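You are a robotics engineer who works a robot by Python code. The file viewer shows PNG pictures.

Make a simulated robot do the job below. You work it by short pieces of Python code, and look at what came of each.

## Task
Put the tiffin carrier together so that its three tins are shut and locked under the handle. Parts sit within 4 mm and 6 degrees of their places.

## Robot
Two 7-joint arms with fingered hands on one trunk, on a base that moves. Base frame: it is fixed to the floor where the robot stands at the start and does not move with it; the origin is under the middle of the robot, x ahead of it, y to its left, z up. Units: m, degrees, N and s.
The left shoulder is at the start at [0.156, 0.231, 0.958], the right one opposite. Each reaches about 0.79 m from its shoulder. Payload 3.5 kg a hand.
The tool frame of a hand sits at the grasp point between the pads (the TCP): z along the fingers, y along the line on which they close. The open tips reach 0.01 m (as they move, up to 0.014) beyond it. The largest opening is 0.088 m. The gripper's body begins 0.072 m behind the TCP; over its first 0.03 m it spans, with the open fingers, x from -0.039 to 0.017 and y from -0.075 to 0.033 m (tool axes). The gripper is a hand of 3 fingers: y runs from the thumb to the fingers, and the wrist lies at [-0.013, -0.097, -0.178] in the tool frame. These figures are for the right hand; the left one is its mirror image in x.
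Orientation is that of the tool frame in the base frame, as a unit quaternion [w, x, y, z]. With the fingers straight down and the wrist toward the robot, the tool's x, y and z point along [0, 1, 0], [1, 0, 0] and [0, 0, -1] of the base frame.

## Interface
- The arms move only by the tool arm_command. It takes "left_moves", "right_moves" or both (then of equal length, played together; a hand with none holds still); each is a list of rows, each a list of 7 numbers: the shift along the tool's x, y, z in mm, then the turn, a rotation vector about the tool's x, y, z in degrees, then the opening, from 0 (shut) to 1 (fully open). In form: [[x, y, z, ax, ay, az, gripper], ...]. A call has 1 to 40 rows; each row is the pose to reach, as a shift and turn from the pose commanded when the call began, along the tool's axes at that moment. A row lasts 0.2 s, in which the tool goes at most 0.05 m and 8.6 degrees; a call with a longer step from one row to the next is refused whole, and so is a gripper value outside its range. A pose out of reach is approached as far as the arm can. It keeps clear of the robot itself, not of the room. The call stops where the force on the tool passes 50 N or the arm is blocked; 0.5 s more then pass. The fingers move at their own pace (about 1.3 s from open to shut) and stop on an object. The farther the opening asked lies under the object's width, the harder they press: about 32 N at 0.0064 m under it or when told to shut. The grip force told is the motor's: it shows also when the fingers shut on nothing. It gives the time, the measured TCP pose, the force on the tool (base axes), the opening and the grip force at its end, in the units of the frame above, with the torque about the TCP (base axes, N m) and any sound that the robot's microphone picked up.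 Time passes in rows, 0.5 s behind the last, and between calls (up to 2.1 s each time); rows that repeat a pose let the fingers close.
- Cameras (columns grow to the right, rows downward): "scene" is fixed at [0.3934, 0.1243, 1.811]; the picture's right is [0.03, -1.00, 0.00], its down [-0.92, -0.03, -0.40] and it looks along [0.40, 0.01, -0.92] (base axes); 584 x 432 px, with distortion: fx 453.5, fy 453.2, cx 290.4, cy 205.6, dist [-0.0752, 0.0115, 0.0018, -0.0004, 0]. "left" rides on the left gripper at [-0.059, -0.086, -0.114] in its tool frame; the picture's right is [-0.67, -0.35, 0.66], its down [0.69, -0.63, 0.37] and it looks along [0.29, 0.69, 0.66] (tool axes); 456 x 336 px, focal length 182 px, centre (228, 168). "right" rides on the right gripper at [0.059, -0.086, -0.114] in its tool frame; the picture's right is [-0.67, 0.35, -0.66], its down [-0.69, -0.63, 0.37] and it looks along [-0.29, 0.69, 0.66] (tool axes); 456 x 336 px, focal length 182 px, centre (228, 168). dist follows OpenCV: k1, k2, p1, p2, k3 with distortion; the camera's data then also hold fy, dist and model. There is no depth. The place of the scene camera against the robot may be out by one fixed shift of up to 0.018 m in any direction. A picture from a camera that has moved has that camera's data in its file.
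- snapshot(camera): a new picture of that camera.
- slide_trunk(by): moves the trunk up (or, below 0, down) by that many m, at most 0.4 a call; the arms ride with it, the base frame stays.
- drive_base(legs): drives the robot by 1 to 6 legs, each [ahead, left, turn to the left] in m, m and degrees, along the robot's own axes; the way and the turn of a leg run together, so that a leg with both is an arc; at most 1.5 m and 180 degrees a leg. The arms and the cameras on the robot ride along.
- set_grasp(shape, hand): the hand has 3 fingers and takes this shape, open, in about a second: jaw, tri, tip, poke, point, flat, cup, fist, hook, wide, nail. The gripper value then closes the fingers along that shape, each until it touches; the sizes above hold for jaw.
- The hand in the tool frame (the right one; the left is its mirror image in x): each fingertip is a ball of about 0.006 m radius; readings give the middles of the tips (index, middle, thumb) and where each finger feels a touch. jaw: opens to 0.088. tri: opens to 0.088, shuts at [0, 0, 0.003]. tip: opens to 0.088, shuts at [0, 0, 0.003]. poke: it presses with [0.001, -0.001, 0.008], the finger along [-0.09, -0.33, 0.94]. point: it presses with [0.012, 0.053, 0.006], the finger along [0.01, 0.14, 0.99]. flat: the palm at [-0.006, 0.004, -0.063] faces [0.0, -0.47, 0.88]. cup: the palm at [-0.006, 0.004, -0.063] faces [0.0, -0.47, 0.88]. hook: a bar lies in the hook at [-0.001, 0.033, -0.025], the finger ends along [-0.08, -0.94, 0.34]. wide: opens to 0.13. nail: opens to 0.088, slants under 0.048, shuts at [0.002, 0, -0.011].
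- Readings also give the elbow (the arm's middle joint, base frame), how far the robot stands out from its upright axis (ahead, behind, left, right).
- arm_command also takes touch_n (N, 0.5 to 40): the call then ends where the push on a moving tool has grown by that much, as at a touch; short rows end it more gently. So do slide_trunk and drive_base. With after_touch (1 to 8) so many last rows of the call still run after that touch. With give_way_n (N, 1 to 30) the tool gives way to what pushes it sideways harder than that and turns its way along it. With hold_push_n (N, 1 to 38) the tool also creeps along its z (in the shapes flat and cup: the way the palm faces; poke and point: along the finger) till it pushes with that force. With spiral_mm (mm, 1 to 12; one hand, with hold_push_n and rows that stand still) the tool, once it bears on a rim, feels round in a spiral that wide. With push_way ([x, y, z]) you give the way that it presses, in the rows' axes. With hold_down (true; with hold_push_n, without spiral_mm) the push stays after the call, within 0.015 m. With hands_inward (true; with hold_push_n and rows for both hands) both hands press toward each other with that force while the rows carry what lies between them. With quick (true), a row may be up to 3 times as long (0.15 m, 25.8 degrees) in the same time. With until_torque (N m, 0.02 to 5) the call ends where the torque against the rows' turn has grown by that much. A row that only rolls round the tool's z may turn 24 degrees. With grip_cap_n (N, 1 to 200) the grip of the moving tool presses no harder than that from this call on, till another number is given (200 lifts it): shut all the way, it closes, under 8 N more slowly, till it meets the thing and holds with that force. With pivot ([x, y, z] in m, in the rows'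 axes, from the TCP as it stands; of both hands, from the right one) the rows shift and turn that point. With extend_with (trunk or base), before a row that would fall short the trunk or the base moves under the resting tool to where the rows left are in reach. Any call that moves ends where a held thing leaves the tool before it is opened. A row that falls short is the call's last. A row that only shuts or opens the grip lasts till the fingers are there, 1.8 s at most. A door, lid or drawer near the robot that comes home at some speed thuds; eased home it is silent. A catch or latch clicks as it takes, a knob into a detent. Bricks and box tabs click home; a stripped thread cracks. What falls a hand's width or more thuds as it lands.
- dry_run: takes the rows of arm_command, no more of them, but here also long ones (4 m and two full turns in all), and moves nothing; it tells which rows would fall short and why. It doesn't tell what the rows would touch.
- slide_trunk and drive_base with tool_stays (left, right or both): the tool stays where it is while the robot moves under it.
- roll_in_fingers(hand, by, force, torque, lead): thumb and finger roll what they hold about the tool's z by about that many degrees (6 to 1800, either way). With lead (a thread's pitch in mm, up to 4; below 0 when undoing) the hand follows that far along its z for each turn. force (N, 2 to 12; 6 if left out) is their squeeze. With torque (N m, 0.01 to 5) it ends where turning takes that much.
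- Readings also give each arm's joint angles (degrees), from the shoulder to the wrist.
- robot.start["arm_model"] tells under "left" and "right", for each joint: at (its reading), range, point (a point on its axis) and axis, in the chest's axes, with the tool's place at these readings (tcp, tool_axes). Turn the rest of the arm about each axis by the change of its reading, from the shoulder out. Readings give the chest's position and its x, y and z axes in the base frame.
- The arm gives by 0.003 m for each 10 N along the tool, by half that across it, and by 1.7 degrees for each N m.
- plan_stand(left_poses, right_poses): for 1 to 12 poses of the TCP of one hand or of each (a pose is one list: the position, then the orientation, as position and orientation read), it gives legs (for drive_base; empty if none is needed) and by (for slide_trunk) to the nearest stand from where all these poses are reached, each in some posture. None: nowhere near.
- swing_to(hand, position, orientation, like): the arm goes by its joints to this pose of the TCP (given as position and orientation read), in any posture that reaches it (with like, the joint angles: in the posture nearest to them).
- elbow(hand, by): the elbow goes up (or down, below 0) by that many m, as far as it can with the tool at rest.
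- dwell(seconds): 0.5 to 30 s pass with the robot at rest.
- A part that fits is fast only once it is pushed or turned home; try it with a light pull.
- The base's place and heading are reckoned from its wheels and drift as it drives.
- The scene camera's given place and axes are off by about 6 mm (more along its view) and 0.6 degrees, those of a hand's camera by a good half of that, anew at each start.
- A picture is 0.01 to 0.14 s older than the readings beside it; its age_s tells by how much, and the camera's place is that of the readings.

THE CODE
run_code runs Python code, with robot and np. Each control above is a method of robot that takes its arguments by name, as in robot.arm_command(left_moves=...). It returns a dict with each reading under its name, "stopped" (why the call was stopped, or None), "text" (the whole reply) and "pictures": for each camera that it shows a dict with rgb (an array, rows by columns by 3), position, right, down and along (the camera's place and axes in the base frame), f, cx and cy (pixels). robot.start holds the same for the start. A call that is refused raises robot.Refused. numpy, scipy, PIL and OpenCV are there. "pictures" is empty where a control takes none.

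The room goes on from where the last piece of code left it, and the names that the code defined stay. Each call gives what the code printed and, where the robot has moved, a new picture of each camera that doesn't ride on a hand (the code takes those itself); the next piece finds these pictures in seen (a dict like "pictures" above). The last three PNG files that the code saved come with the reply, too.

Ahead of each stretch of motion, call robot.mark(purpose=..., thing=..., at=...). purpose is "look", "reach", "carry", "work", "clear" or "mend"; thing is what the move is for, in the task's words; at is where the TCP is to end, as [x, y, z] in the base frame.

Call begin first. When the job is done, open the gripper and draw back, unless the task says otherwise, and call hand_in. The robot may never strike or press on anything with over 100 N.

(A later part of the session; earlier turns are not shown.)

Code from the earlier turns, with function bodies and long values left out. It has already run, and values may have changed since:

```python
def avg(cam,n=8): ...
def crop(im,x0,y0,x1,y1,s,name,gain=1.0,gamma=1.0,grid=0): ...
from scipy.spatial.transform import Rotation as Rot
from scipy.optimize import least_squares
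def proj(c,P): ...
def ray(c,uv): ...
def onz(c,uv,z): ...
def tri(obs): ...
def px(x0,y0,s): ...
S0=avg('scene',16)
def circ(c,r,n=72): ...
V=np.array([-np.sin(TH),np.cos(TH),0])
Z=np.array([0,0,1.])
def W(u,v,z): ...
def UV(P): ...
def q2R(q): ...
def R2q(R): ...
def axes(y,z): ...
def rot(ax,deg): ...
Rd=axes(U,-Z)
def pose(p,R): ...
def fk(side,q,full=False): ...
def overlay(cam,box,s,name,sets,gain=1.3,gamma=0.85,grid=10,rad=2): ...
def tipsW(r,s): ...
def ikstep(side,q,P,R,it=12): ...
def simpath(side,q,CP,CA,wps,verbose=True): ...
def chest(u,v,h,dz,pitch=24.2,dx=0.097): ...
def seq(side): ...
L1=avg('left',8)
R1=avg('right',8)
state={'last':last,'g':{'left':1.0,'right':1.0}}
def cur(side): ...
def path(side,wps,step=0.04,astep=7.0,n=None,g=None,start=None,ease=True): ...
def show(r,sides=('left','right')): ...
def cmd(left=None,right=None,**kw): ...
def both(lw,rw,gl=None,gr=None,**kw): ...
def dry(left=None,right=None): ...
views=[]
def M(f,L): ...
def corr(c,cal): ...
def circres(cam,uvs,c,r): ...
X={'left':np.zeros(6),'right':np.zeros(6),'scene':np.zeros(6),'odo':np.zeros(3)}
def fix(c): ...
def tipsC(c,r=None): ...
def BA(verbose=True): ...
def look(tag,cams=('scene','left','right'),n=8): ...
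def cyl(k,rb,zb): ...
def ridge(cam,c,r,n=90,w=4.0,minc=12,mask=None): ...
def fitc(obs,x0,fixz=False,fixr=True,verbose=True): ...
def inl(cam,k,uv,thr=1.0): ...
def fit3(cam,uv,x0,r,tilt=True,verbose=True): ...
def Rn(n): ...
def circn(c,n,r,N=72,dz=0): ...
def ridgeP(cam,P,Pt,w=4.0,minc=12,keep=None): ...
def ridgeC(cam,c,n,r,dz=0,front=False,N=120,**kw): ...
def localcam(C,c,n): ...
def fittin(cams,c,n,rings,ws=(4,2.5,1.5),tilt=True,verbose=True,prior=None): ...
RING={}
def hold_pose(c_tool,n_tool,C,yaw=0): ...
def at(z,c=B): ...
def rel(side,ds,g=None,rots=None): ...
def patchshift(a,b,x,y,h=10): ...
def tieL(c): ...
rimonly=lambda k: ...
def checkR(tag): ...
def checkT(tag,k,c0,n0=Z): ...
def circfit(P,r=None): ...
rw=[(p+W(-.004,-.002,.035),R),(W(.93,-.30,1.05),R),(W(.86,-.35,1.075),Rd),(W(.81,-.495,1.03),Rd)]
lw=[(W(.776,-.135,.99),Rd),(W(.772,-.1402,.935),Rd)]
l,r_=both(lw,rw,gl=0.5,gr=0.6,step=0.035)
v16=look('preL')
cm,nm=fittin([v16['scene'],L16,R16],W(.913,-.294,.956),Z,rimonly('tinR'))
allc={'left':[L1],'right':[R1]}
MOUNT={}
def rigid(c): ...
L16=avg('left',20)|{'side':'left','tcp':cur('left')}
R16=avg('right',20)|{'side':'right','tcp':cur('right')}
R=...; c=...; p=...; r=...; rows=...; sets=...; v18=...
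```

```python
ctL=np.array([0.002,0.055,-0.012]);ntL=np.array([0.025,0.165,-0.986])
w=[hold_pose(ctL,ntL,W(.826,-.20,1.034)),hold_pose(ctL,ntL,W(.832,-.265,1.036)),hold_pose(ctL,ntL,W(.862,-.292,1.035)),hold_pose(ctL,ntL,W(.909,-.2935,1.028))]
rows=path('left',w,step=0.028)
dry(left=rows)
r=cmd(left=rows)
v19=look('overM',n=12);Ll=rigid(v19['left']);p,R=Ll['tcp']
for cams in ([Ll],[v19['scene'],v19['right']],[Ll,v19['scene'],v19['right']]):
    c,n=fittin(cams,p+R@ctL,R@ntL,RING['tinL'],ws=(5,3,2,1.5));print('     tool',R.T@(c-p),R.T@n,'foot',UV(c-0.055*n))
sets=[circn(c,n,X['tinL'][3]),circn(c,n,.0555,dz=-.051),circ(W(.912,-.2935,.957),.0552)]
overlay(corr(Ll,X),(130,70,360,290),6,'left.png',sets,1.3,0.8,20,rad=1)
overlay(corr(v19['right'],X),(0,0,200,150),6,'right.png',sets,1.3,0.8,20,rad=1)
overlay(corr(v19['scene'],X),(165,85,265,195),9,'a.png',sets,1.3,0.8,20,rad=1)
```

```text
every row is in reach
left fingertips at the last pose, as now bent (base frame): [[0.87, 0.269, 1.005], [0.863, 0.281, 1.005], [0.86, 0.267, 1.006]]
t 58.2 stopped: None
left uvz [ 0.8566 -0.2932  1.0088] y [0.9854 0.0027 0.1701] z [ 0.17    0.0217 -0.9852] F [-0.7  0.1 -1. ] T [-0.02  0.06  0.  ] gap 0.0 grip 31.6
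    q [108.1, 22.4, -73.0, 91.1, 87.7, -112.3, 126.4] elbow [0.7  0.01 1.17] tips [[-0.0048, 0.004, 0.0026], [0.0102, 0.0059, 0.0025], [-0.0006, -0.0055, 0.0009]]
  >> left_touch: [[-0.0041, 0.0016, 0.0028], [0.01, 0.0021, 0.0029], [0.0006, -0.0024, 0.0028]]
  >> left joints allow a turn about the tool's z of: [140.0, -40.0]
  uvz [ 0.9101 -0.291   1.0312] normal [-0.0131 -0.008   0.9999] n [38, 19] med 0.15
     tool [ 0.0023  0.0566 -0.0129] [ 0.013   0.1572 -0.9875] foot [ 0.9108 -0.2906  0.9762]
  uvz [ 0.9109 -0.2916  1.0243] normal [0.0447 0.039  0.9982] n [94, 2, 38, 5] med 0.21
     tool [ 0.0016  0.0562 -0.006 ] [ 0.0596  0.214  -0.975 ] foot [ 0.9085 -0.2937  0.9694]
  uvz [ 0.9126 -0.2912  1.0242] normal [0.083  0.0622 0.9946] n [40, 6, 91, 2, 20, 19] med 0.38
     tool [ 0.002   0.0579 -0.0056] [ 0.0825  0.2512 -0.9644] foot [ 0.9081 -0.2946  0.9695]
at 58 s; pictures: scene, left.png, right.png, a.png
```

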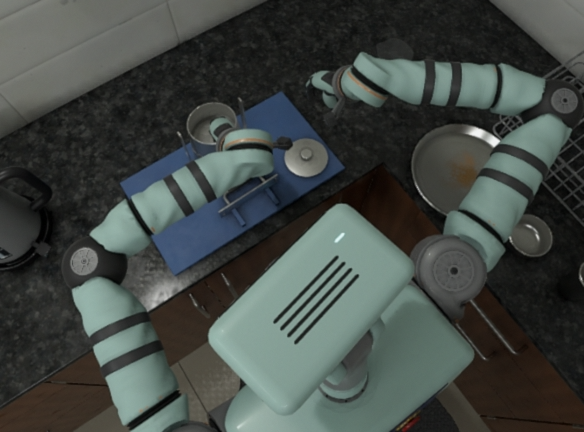

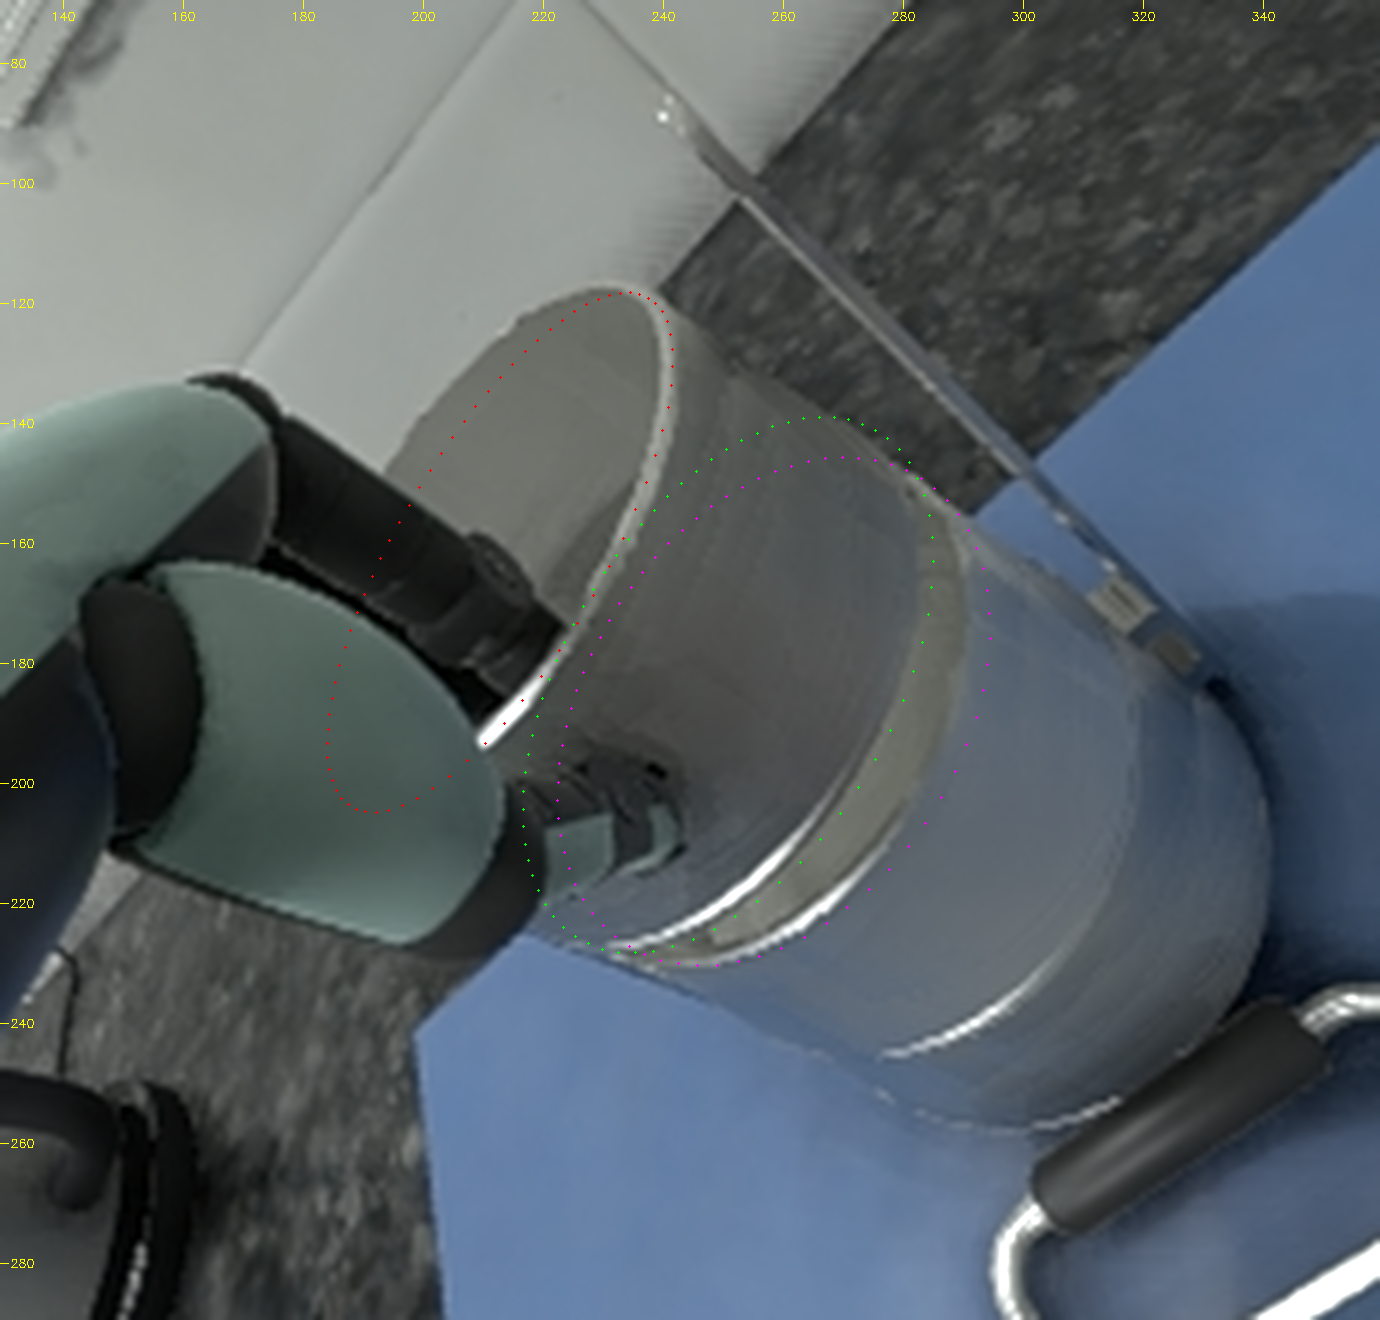

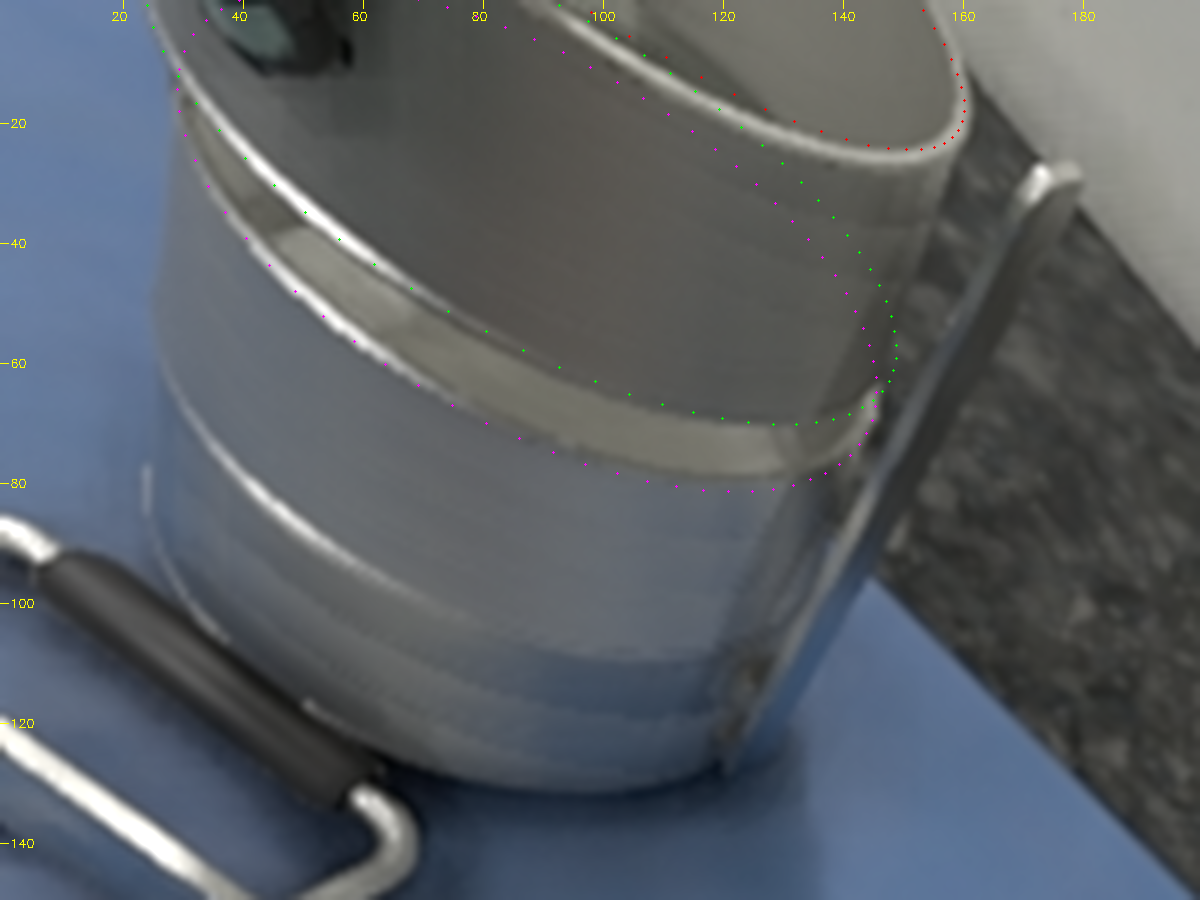

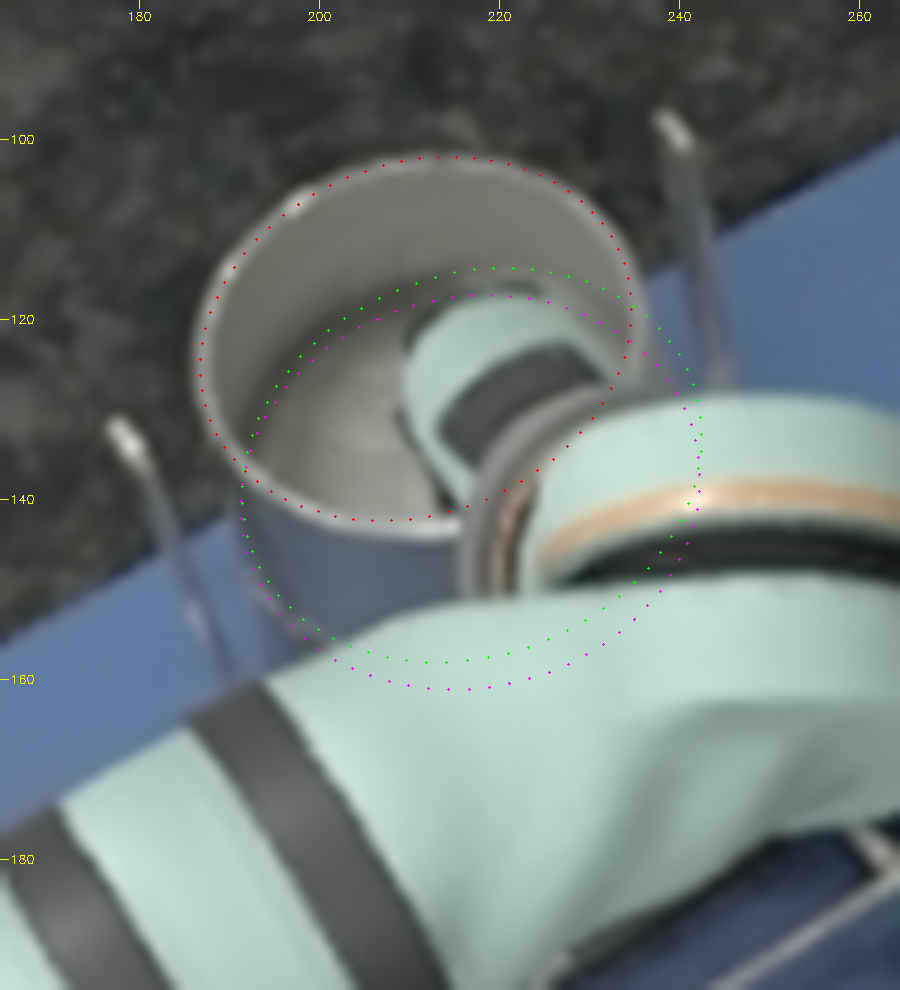

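```python
def perturb(C,d):
    D=dict(C);A=np.stack([C['right'],C['down'],C['along']],1);Rr=Rot.from_rotvec(d[3:]).as_matrix()
    D['position']=C['position']+d[:3];D['right'],D['down'],D['along']=(Rr@A).T;return D
def joint(obs,cams,bodies,rings,verbose=True,pobs=(),points=None):
    """obs: (camkey, body, ringkey, uv); cams: key->(cam, sig_pos, sig_rot); bodies: key->(c,n,sig_c,sig_n); rings: key->(r,dz,sig_r,sig_dz)"""
    ck=list(cams);bk=list(bodies);rk=list(rings);C0={k:corr(cams[k][0],X) for k in ck}
    def unpack(x):
        i=0;C={};Bd={};Rg={}
        for k in ck: C[k]=perturb(C0[k],x[i:i+6]*np.r_[[cams[k][1]]*3,[cams[k][2]]*3]);i+=6
        for k in bk:
            c,n,sc,sn=bodies[k];nn=np.array(n)+np.r_[x[i+3:i+5]*sn,0];Bd[k]=(c+x[i:i+3]*sc,nn/np.linalg.norm(nn));i+=5
        for k in rk: r,dz,sr,sz=rings[k];Rg[k]=(r+x[i]*sr,dz+x[i+1]*sz);i+=2
        return C,Bd,Rg
    def res(x,det=False):
        C,Bd,Rg=unpack(x);out=[]
        for k,b,g,uv in obs:
            r=circres(localcam(C[k],*Bd[b]),uv,np.array([0,0,Rg[g][1]]),Rg[g][0])
            out.append(r if det else np.tanh(r/1.2)*1.2/0.35/np.sqrt(max(1,len(uv)/8))+0.05*r)
        for k,b,loc,uv,s in pobs:
            r=proj(C[k],Bd[b][0]+Rn(Bd[b][1])@loc)[0]-uv;out.append(r if det else r/s)
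        return out if det else np.concatenate(out+[x])
    s=least_squares(res,np.zeros(6*len(ck)+5*len(bk)+2*len(rk)))
    C,Bd,Rg=unpack(s.x)
    if verbose:
        for k in bk: print(' ',k,UV(Bd[k][0]),'n',UV(Bd[k][1]))
        print('  rings',{k:np.round(v,4).tolist() for k,v in Rg.items()})
        print('  res',[(k,g,len(uv),float(np.round(np.median(np.abs(r)),2))) for (k,b,g,uv),r in zip(obs,res(s.x,True))])
        print('  cam shifts mm',{k:np.round(UV(C[k]['position']-C0[k]['position'])*1000,1).tolist() for k in ck})
    return C,Bd,Rg
def ov2(C,box,s,name,sets,**kw):
    D=dict(C);overlay(D,box,s,name,sets,kw.get('gain',1.3),0.8,20,rad=1)
def single(cam,c,n,rings,tilt,ws=(4,2.5,1.5)):
    c,n=fittin([cam],c,n,rings,ws=ws,tilt=tilt,verbose=False)
    return [ridgeC(cam,c,n,r,dz,fr,w=1.5,minc=8) for r,dz,fr in rings]
print(patchshift(R16['rgb'],v19['right']['rgb'],210,163),patchshift(R16['rgb'],v19['right']['rgb'],124,288),patchshift(R16['rgb'],v19['right']['rgb'],66,168))
Rt=dict(R16);Rt['rgb']=v19['right']['rgb']
Mc=W(.912,-.2935,.959)
stack=[(.0552,0,False),(.061,-.053,True),(.0644,-.104,True)];stackF=[(.0552,0,True)]+stack[1:]
obs=[]
for k,cam,rg in (('S',v16['scene'],stack),('R',R16,stack),('L16',L16,stack),('L18',rigid(v18['left']),stack),('L',Ll,stackF)):
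    for g,uv in zip(('mid','seam','bot'),single(cam,Mc,Z,rg,False)):
        if len(uv)>3: obs.append((k,'stack',g,uv))
p,R=Ll['tcp'];c0=p+R@[.002,.0566,-.0129];n0=R@[.013,.157,-.9875]
for k,cam in (('S',v19['scene']),('L',Ll)):
    for g,uv in zip(('top','sh'),single(cam,c0,n0,RING['tinL'],True)):
        if len(uv)>5: obs.append((k,'tin',g,uv))
q6=px(0,0,6)
obs.append(('R','tin','top',M(q6,[(560,8),(620,50),(690,95),(760,128),(830,150),(890,157),(945,143),(965,105),(958,50),(942,8)])))
obs.append(('R','tin','sh',M(q6,[(165,20),(185,70),(225,125),(280,184),(340,236),(400,278),(450,306)])))
cams={'S':(S0,.0001,.0001),'R':(R16,.0015,.004),'L16':(L16,.0015,.004),'L18':(rigid(v18['left']),.0015,.004),'L':(Ll,.0015,.004)}
rings={'mid':(.0552,0,.0004,1e-6),'seam':(.061,-.053,.001,.002),'bot':(.0644,-.104,.001,.002),'top':(.0499,0,.0004,1e-6),'sh':(.056,-.051,.001,.002)}
C,Bd,Rg=joint(obs,cams,{'stack':(Mc,Z,.01,.001),'tin':(c0,n0,.01,.1)},rings)
print('foot - stack',UV(Bd['tin'][0]-0.056*Bd['tin'][1]-Bd['stack'][0]))
def ringsets(Bd,Rg,spec): return [np.vstack([circn(*Bd[b],Rg[g][0],90,Rg[g][1]) for g in gs]) for b,gs in spec]
sets=ringsets(Bd,Rg,[('tin',['top','sh']),('stack',['mid','seam','bot'])])
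ov2(C['L'],(130,70,360,290),6,'left.png',sets);ov2(C['R']|{'rgb':Rt['rgb']},(0,0,200,150),6,'right.png',sets);ov2(C['S']|{'rgb':v19['scene']['rgb']},(165,85,265,195),9,'a.png',sets)
```

```text
(array([-0.1667,  0.    ]), 1.0) (array([-0.5   ,  0.3333]), 1.0) (array([-0.1667,  0.5   ]), 0.95)
  stack [ 0.9106 -0.2918  0.9597] n [-0.  0.  1.]
  tin [ 0.9091 -0.2909  1.0271] n [0.0183 0.0127 0.9998]
  rings {'mid': [0.0544, -0.0], 'seam': [0.0589, -0.0519], 'bot': [0.0639, -0.1004], 'top': [0.0493, -0.0], 'sh': [0.0548, -0.0496]}
  res [('S', 'mid', 92, 0.11), ('S', 'seam', 17, 0.08), ('S', 'bot', 5, 0.25), ('R', 'mid', 99, 0.3), ('R', 'seam', 16, 0.17), ('R', 'bot', 9, 0.12), ('L16', 'mid', 37, 0.21), ('L16', 'seam', 14, 0.32), ('L16', 'bot', 17, 0.13), ('L18', 'mid', 101, 0.17), ('L18', 'seam', 16, 0.1), ('L18', 'bot', 18, 0.13), ('L', 'mid', 22, 0.34), ('L', 'seam', 7, 0.16), ('L', 'bot', 6, 0.1), ('S', 'top', 93, 0.21), ('L', 'top', 38, 0.17), ('L', 'sh', 19, 0.34), ('R', 'top', 10, 0.28), ('R', 'sh', 7, 0.47)]
  cam shifts mm {'S': [0.0, -0.0, 0.0], 'R': [-0.8, 0.8, 0.3], 'L16': [-0.0, -0.7, -0.7], 'L18': [-1.6, 0.9, -0.8], 'L': [0.1, 0.4, -2.8]}
foot - stack [-0.0025  0.0002  0.0114]
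at 58 s; pictures: left.png, right.png, a.png
```

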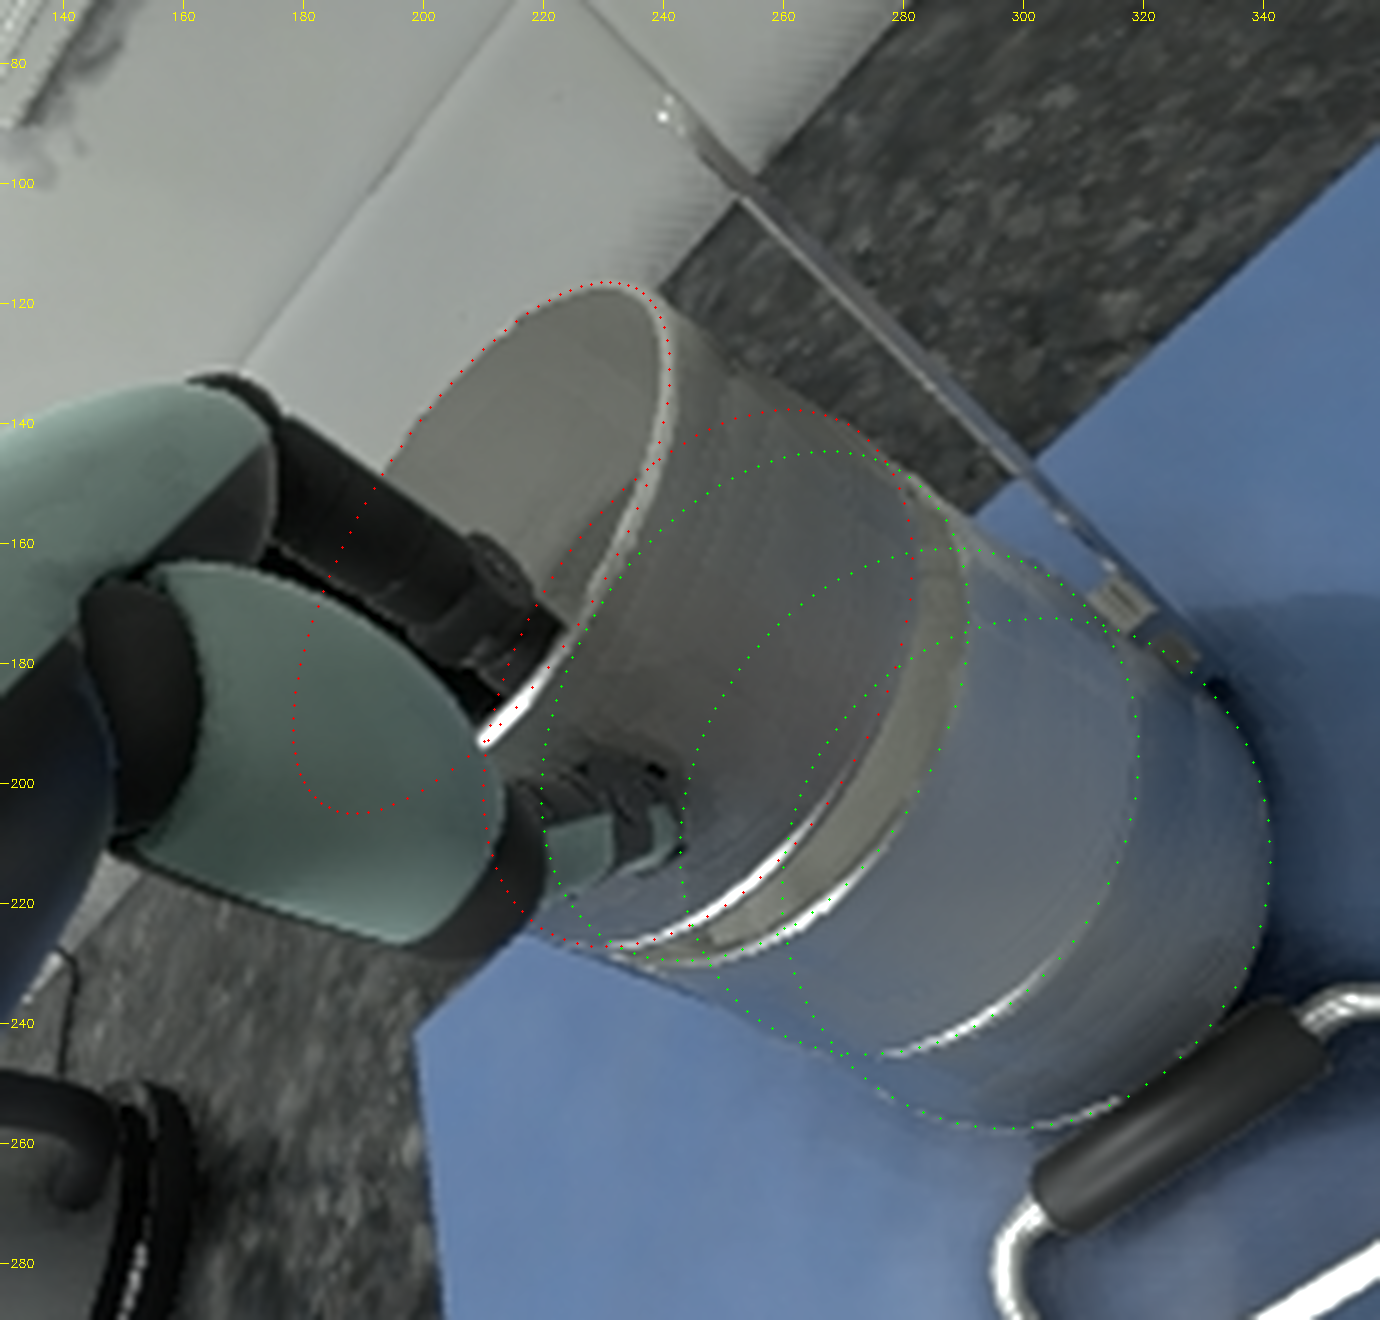

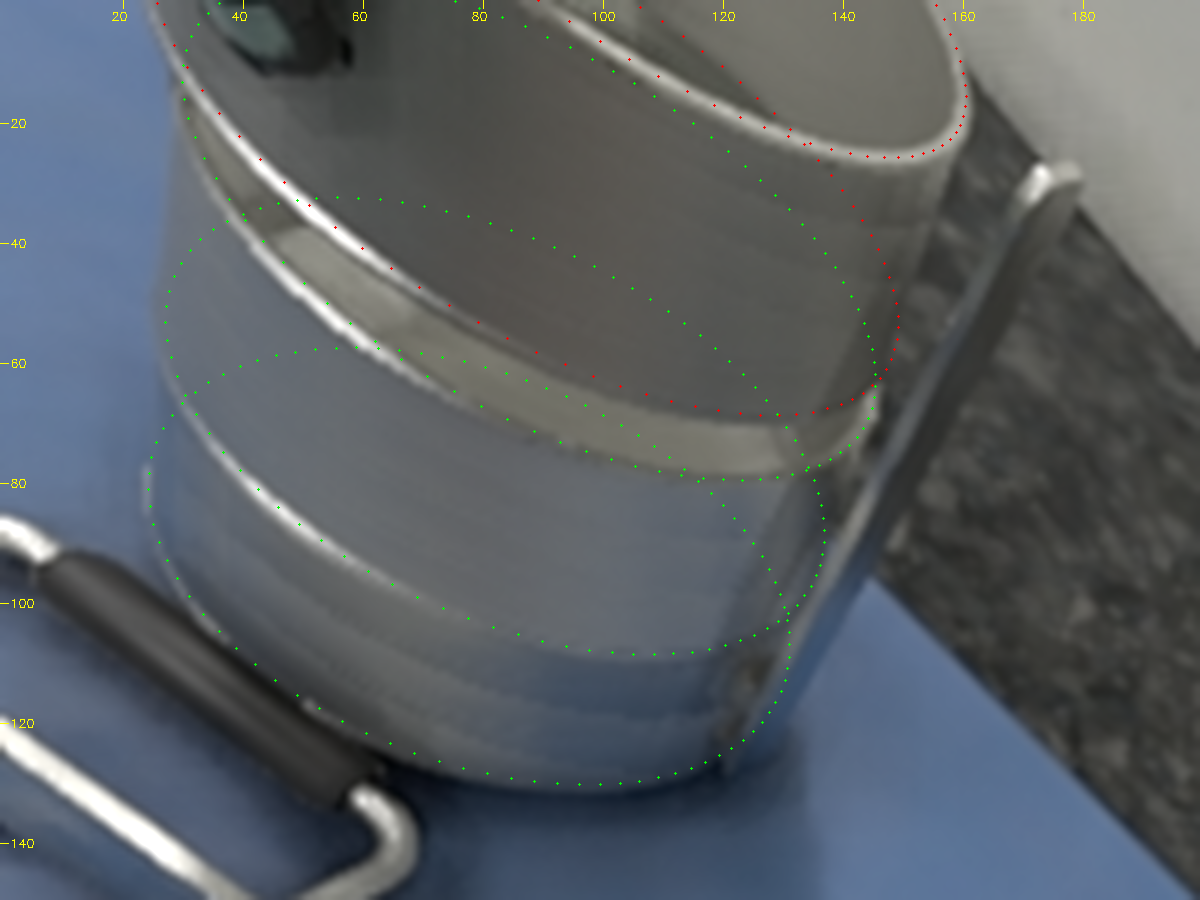

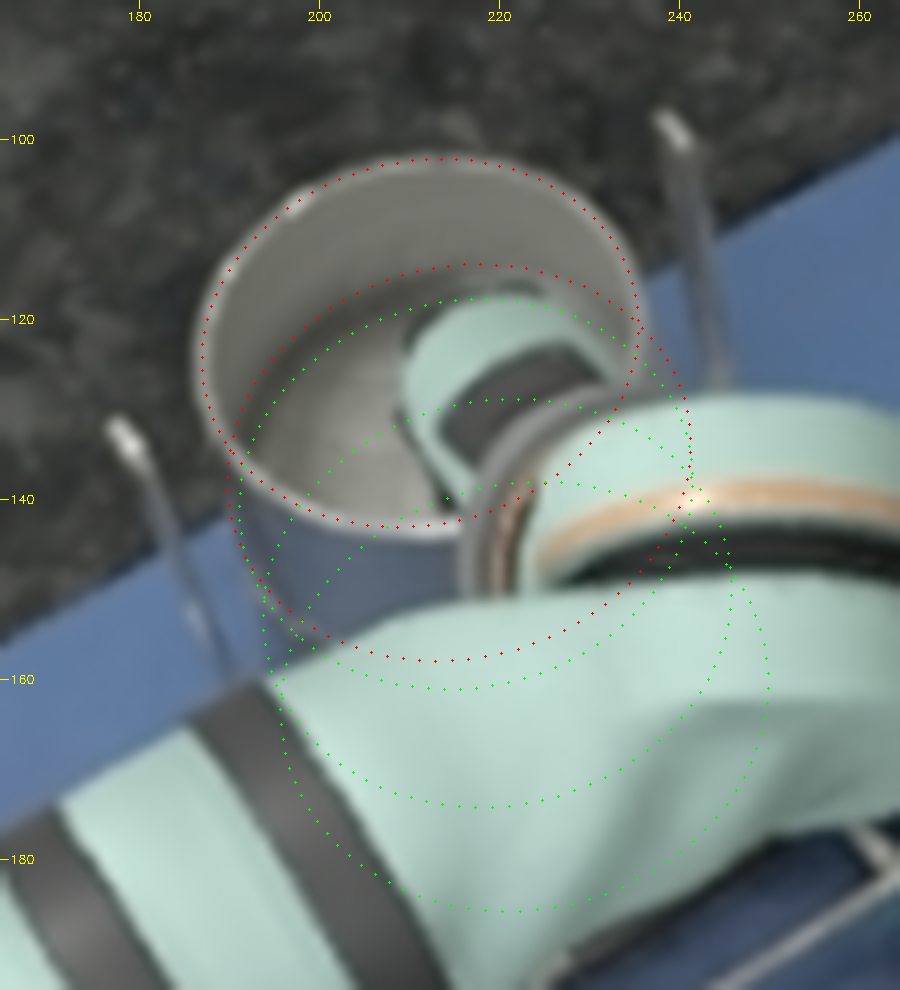

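```python
rows=rel('left',[(0.7,-0.1,-3.5),(1.3,-0.2,-7),(1.3,-0.2,-10)]+[(1.3,-0.2,-z) for z in np.arange(12,29,2)])
r=cmd(left=rows,touch_n=8)
def checkTop(tag,c0,n0):
    global C,Bd,Rg
    v=look(tag,n=10);Ll=rigid(v['left'])
    o=[x for x in obs if x[1]=='stack' and x[0]!='L']
    for g,uv in zip(('seam','bot'),single(Ll,Mc,Z,stack[1:],False)):
        if len(uv)>3: o.append(('L','stack',g,uv))
    Rt=dict(R16);Rt['rgb']=v['right']['rgb']
    for k,cam in (('S',v['scene']),('L',Ll),('R',Rt)):
        uv=single(cam,c0,n0,rimonly('tinL'),True)[0]
        if len(uv)>5:o.append((k,'tin','top',uv))
    cc=dict(cams);cc['L']=(Ll,.0015,.004)
    C,Bd,Rg=joint(o,cc,{'stack':(Mc,Z,.01,.001),'tin':(c0,n0,.01,.1)},rings)
    print('foot - stack',UV(Bd['tin'][0]-0.056*Bd['tin'][1]-Bd['stack'][0]))
    for (x,y) in [(178,132),(239,98)]: print('scene',(x,y),patchshift(v16['scene']['rgb'],v['scene']['rgb'],x,y,5), )
    crop(Ll['rgb'],170,90,350,270,7,'left.png',1.4,0.8,20);crop(Rt['rgb'],0,0,200,150,6,'right.png',1.4,0.8,20)
    return v
v20=checkTop('topdown',W(.910,-.2915,1.013),Z)
```

```text
t 60.3 stopped: stopped in row 8 (left hand): the force on the tool changed by as much as was asked; the commanded pose now lies on the row's line, as far along as the tool got
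left uvz [ 0.8569 -0.2941  0.9959] y [0.9854 0.0027 0.1701] z [ 0.17    0.0217 -0.9852] F [0.1 0.3 1.6] T [ 0.04  0.02 -0.01] gap 0.0 grip 32.0
    q [107.0, 21.9, -73.7, 91.1, 86.0, -111.6, 126.7] elbow [0.7  0.   1.16] tips [[-0.0048, 0.004, 0.0026], [0.0102, 0.0059, 0.0025], [-0.0006, -0.0055, 0.0009]]
  >> left_touch: [[-0.0046, 0.0013, 0.0028], [0.01, 0.0021, 0.0023], [0.0008, -0.0031, 0.0019]]
  >> left joints allow a turn about the tool's z of: [150.0, -40.0]
  >> stopped in row 8 (left hand): the force on the tool changed by as much as was asked; the commanded pose now lies on the row's line, as far along as the tool got
  stack [ 0.9115 -0.2919  0.9592] n [ 0. -0.  1.]
  tin [ 0.909  -0.2917  1.0153] n [0.0191 0.0054 0.9998]
  rings {'mid': [0.0543, -0.0], 'seam': [0.0596, -0.0516], 'bot': [0.0646, -0.1004], 'top': [0.0495, 0.0], 'sh': [0.056, -0.051]}
  res [('S', 'mid', 92, 0.16), ('S', 'seam', 17, 0.05), ('S', 'bot', 5, 0.24), ('R', 'mid', 99, 0.08), ('R', 'seam', 16, 0.09), ('R', 'bot', 9, 0.09), ('L16', 'mid', 37, 0.26), ('L16', 'seam', 14, 0.36), ('L16', 'bot', 17, 0.13), ('L18', 'mid', 101, 0.13), ('L18', 'seam', 16, 0.1), ('L18', 'bot', 18, 0.1), ('L', 'seam', 20, 0.17), ('L', 'bot', 5, 0.09), ('S', 'top', 101, 0.14), ('L', 'top', 46, 0.11), ('R', 'top', 46, 0.04)]
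  cam shifts mm {'S': [0.0, -0.0, 0.0], 'R': [-1.2, 0.2, -0.1], 'L16': [-0.0, -0.7, -0.5], 'L18': [-1.1, 0.9, -0.5], 'L': [-0.0, 0.5, -2.2]}
foot - stack [-0.0036 -0.0001  0.0002]
scene (178, 132) (array([0., 0.]), 1.0)
scene (239, 98) (array([ 0.    , -0.1667]), 0.99)
at 60 s; pictures: scene, left.png, right.png
```

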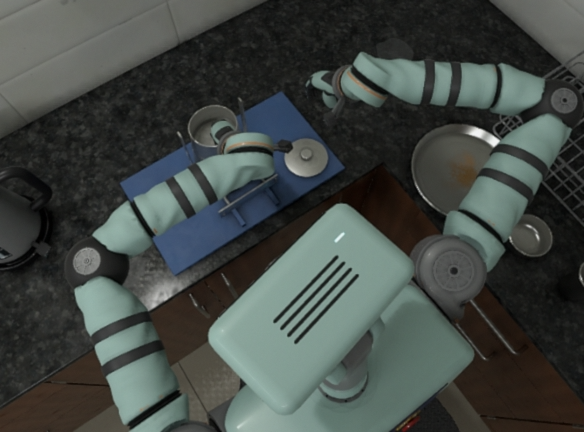

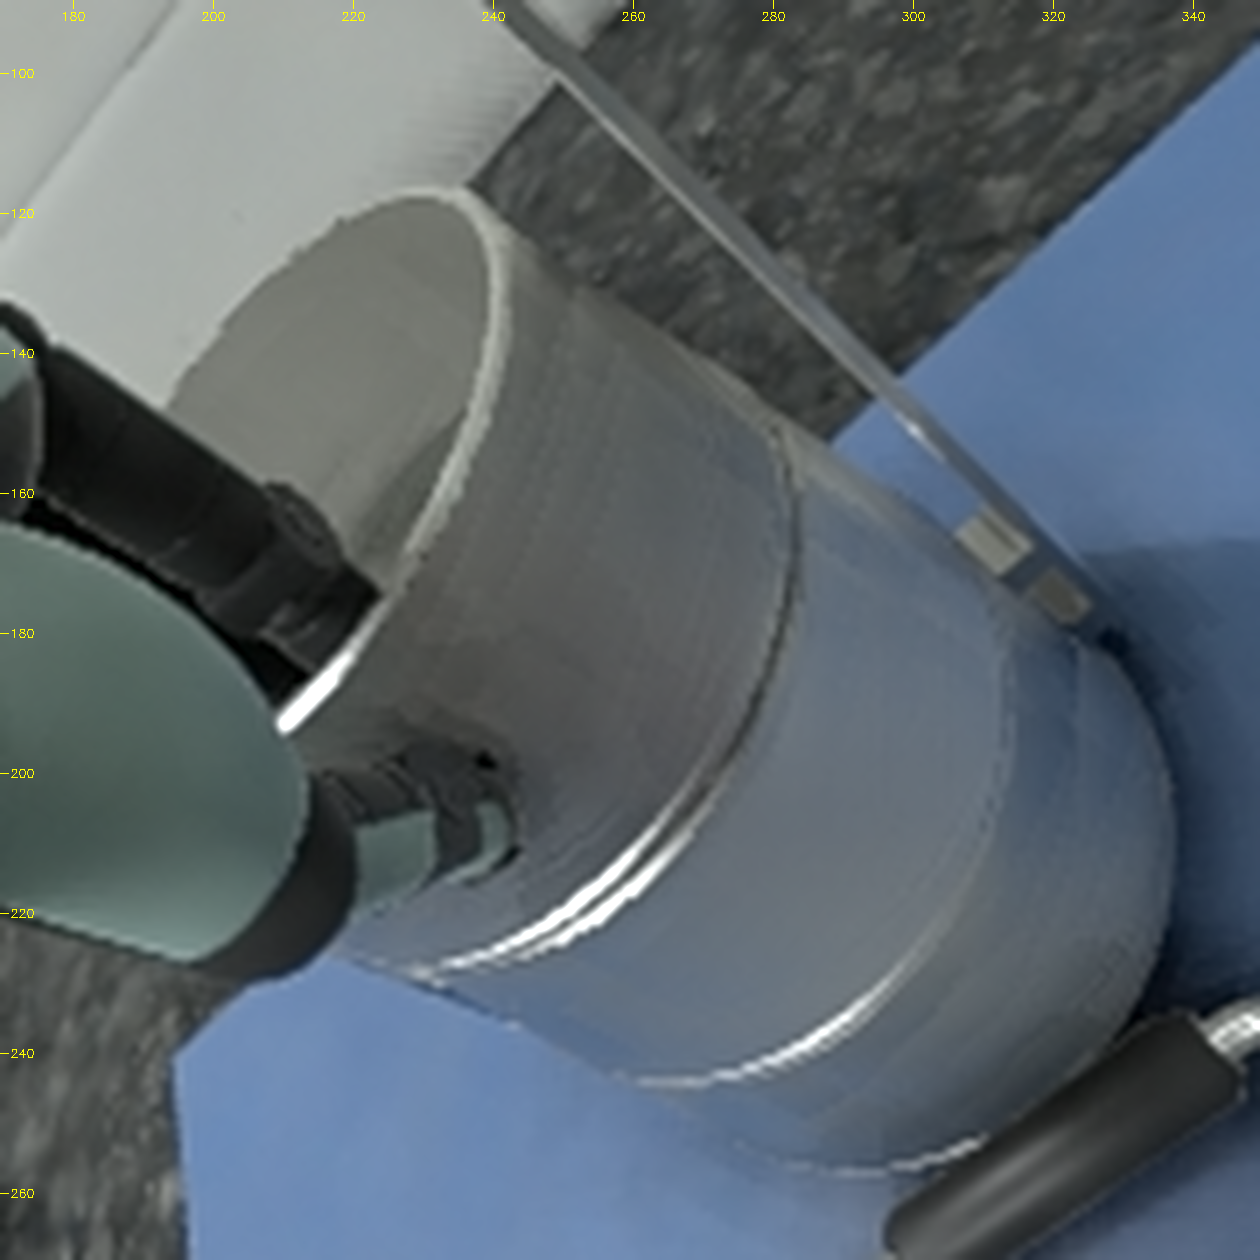

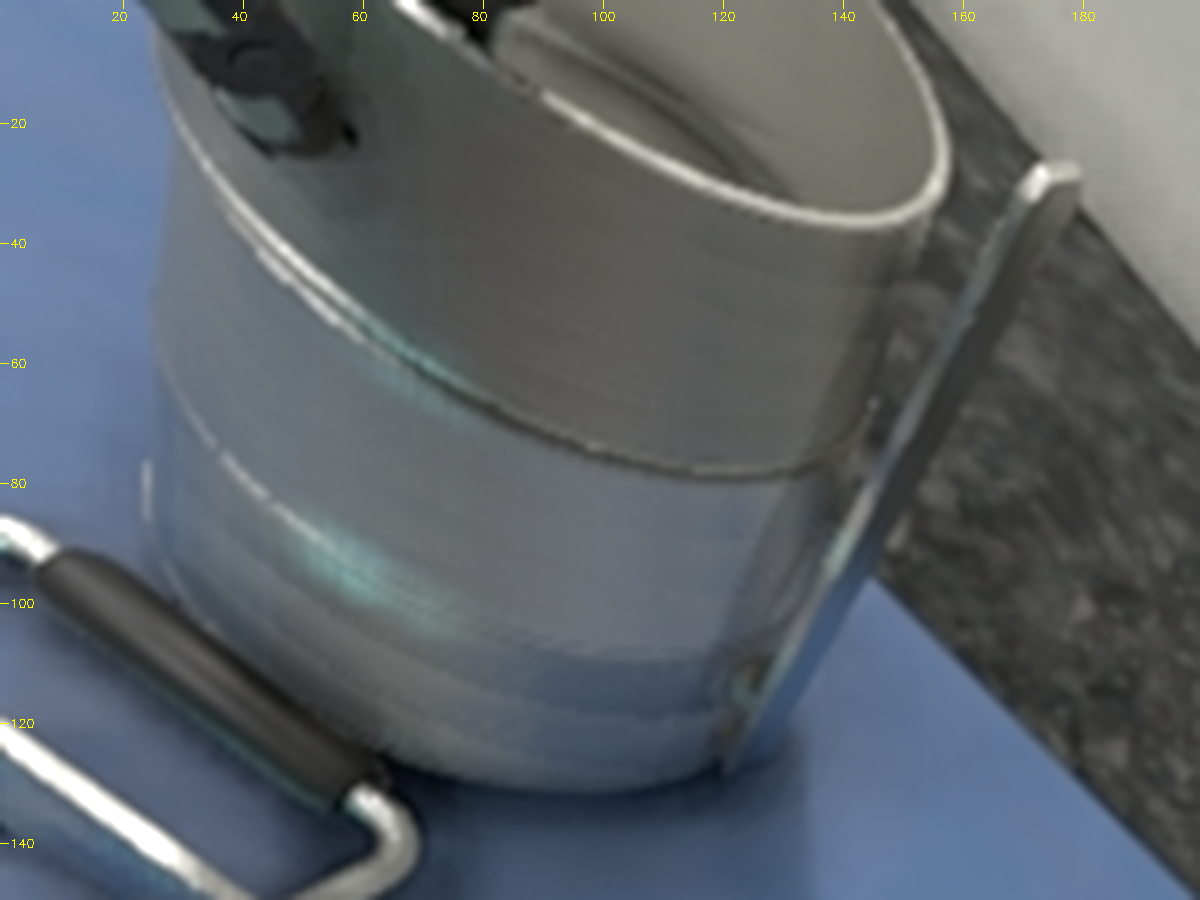

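```python
robot.mark(purpose='work',thing='top tin',at=W(.8605,-.294,.991).tolist())
rows=rel('left',[(0.3,0,2.2),(1.8,0,2.8),(3.6,0,2.5)]+[(3.6,0,z) for z in (0.5,-1.5,-3.5,-5.5,-7.5,-9.5,-11.5,-13.5,-15.5)],g=0.0)
r=cmd(left=rows,touch_n=12)
v21=checkTop('topdown2',W(.9115,-.2917,1.011),Z)
```

```text
t 63.1 stopped: stopped in row 11 (left hand): the force on the tool changed by as much as was asked; the commanded pose now lies on the row's line, as far along as the tool got
left uvz [ 0.8591 -0.2931  0.9899] y [0.9843 0.0029 0.1763] z [ 0.1762  0.0182 -0.9842] F [-0.2  0.2  1.8] T [-0.02  0.   -0.01] gap 0.0 grip 32.4
    q [106.3, 21.8, -74.1, 90.9, 84.8, -110.9, 126.4] elbow [0.7  0.   1.15] tips [[-0.0048, 0.004, 0.0026], [0.0102, 0.0059, 0.0025], [0.0003, -0.0063, 0.0011]]
  >> left_touch: [[-0.005, 0.001, 0.0035], [0.0106, 0.0021, 0.0028], [0.001, -0.0034, 0.0024]]
  >> left joints allow a turn about the tool's z of: [140.0, -40.0]
  >> stopped in row 11 (left hand): the force on the tool changed by as much as was asked; the commanded pose now lies on the row's line, as far along as the tool got
  stack [ 0.9117 -0.292   0.9589] n [-0.  0.  1.]
  tin [ 0.9111 -0.2911  1.011 ] n [-0.0156  0.0113  0.9998]
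  rings {'mid': [0.0543, -0.0], 'seam': [0.0596, -0.0518], 'bot': [0.0646, -0.1005], 'top': [0.0495, -0.0], 'sh': [0.056, -0.051]}
  res [('S', 'mid', 92, 0.18), ('S', 'seam', 17, 0.06), ('S', 'bot', 5, 0.25), ('R', 'mid', 99, 0.08), ('R', 'seam', 16, 0.1), ('R', 'bot', 9, 0.09), ('L16', 'mid', 37, 0.26), ('L16', 'seam', 14, 0.35), ('L16', 'bot', 17, 0.12), ('L18', 'mid', 101, 0.13), ('L18', 'seam', 16, 0.1), ('L18', 'bot', 18, 0.1), ('L', 'seam', 18, 0.21), ('L', 'bot', 7, 0.09), ('S', 'top', 101, 0.17), ('L', 'top', 38, 0.13), ('R', 'top', 48, 0.08)]
  cam shifts mm {'S': [0.0, -0.0, 0.0], 'R': [-1.1, 0.2, -0.1], 'L16': [-0.1, -0.8, -0.6], 'L18': [-1.0, 0.9, -0.6], 'L': [-0.1, -0.0, -1.7]}
foot - stack [ 0.0003  0.0002 -0.004 ]
scene (178, 132) (array([0., 0.]), 1.0)
scene (239, 98) (array([ 0.    , -0.1667]), 0.99)
at 63 s; pictures: scene, left.png, right.png
```

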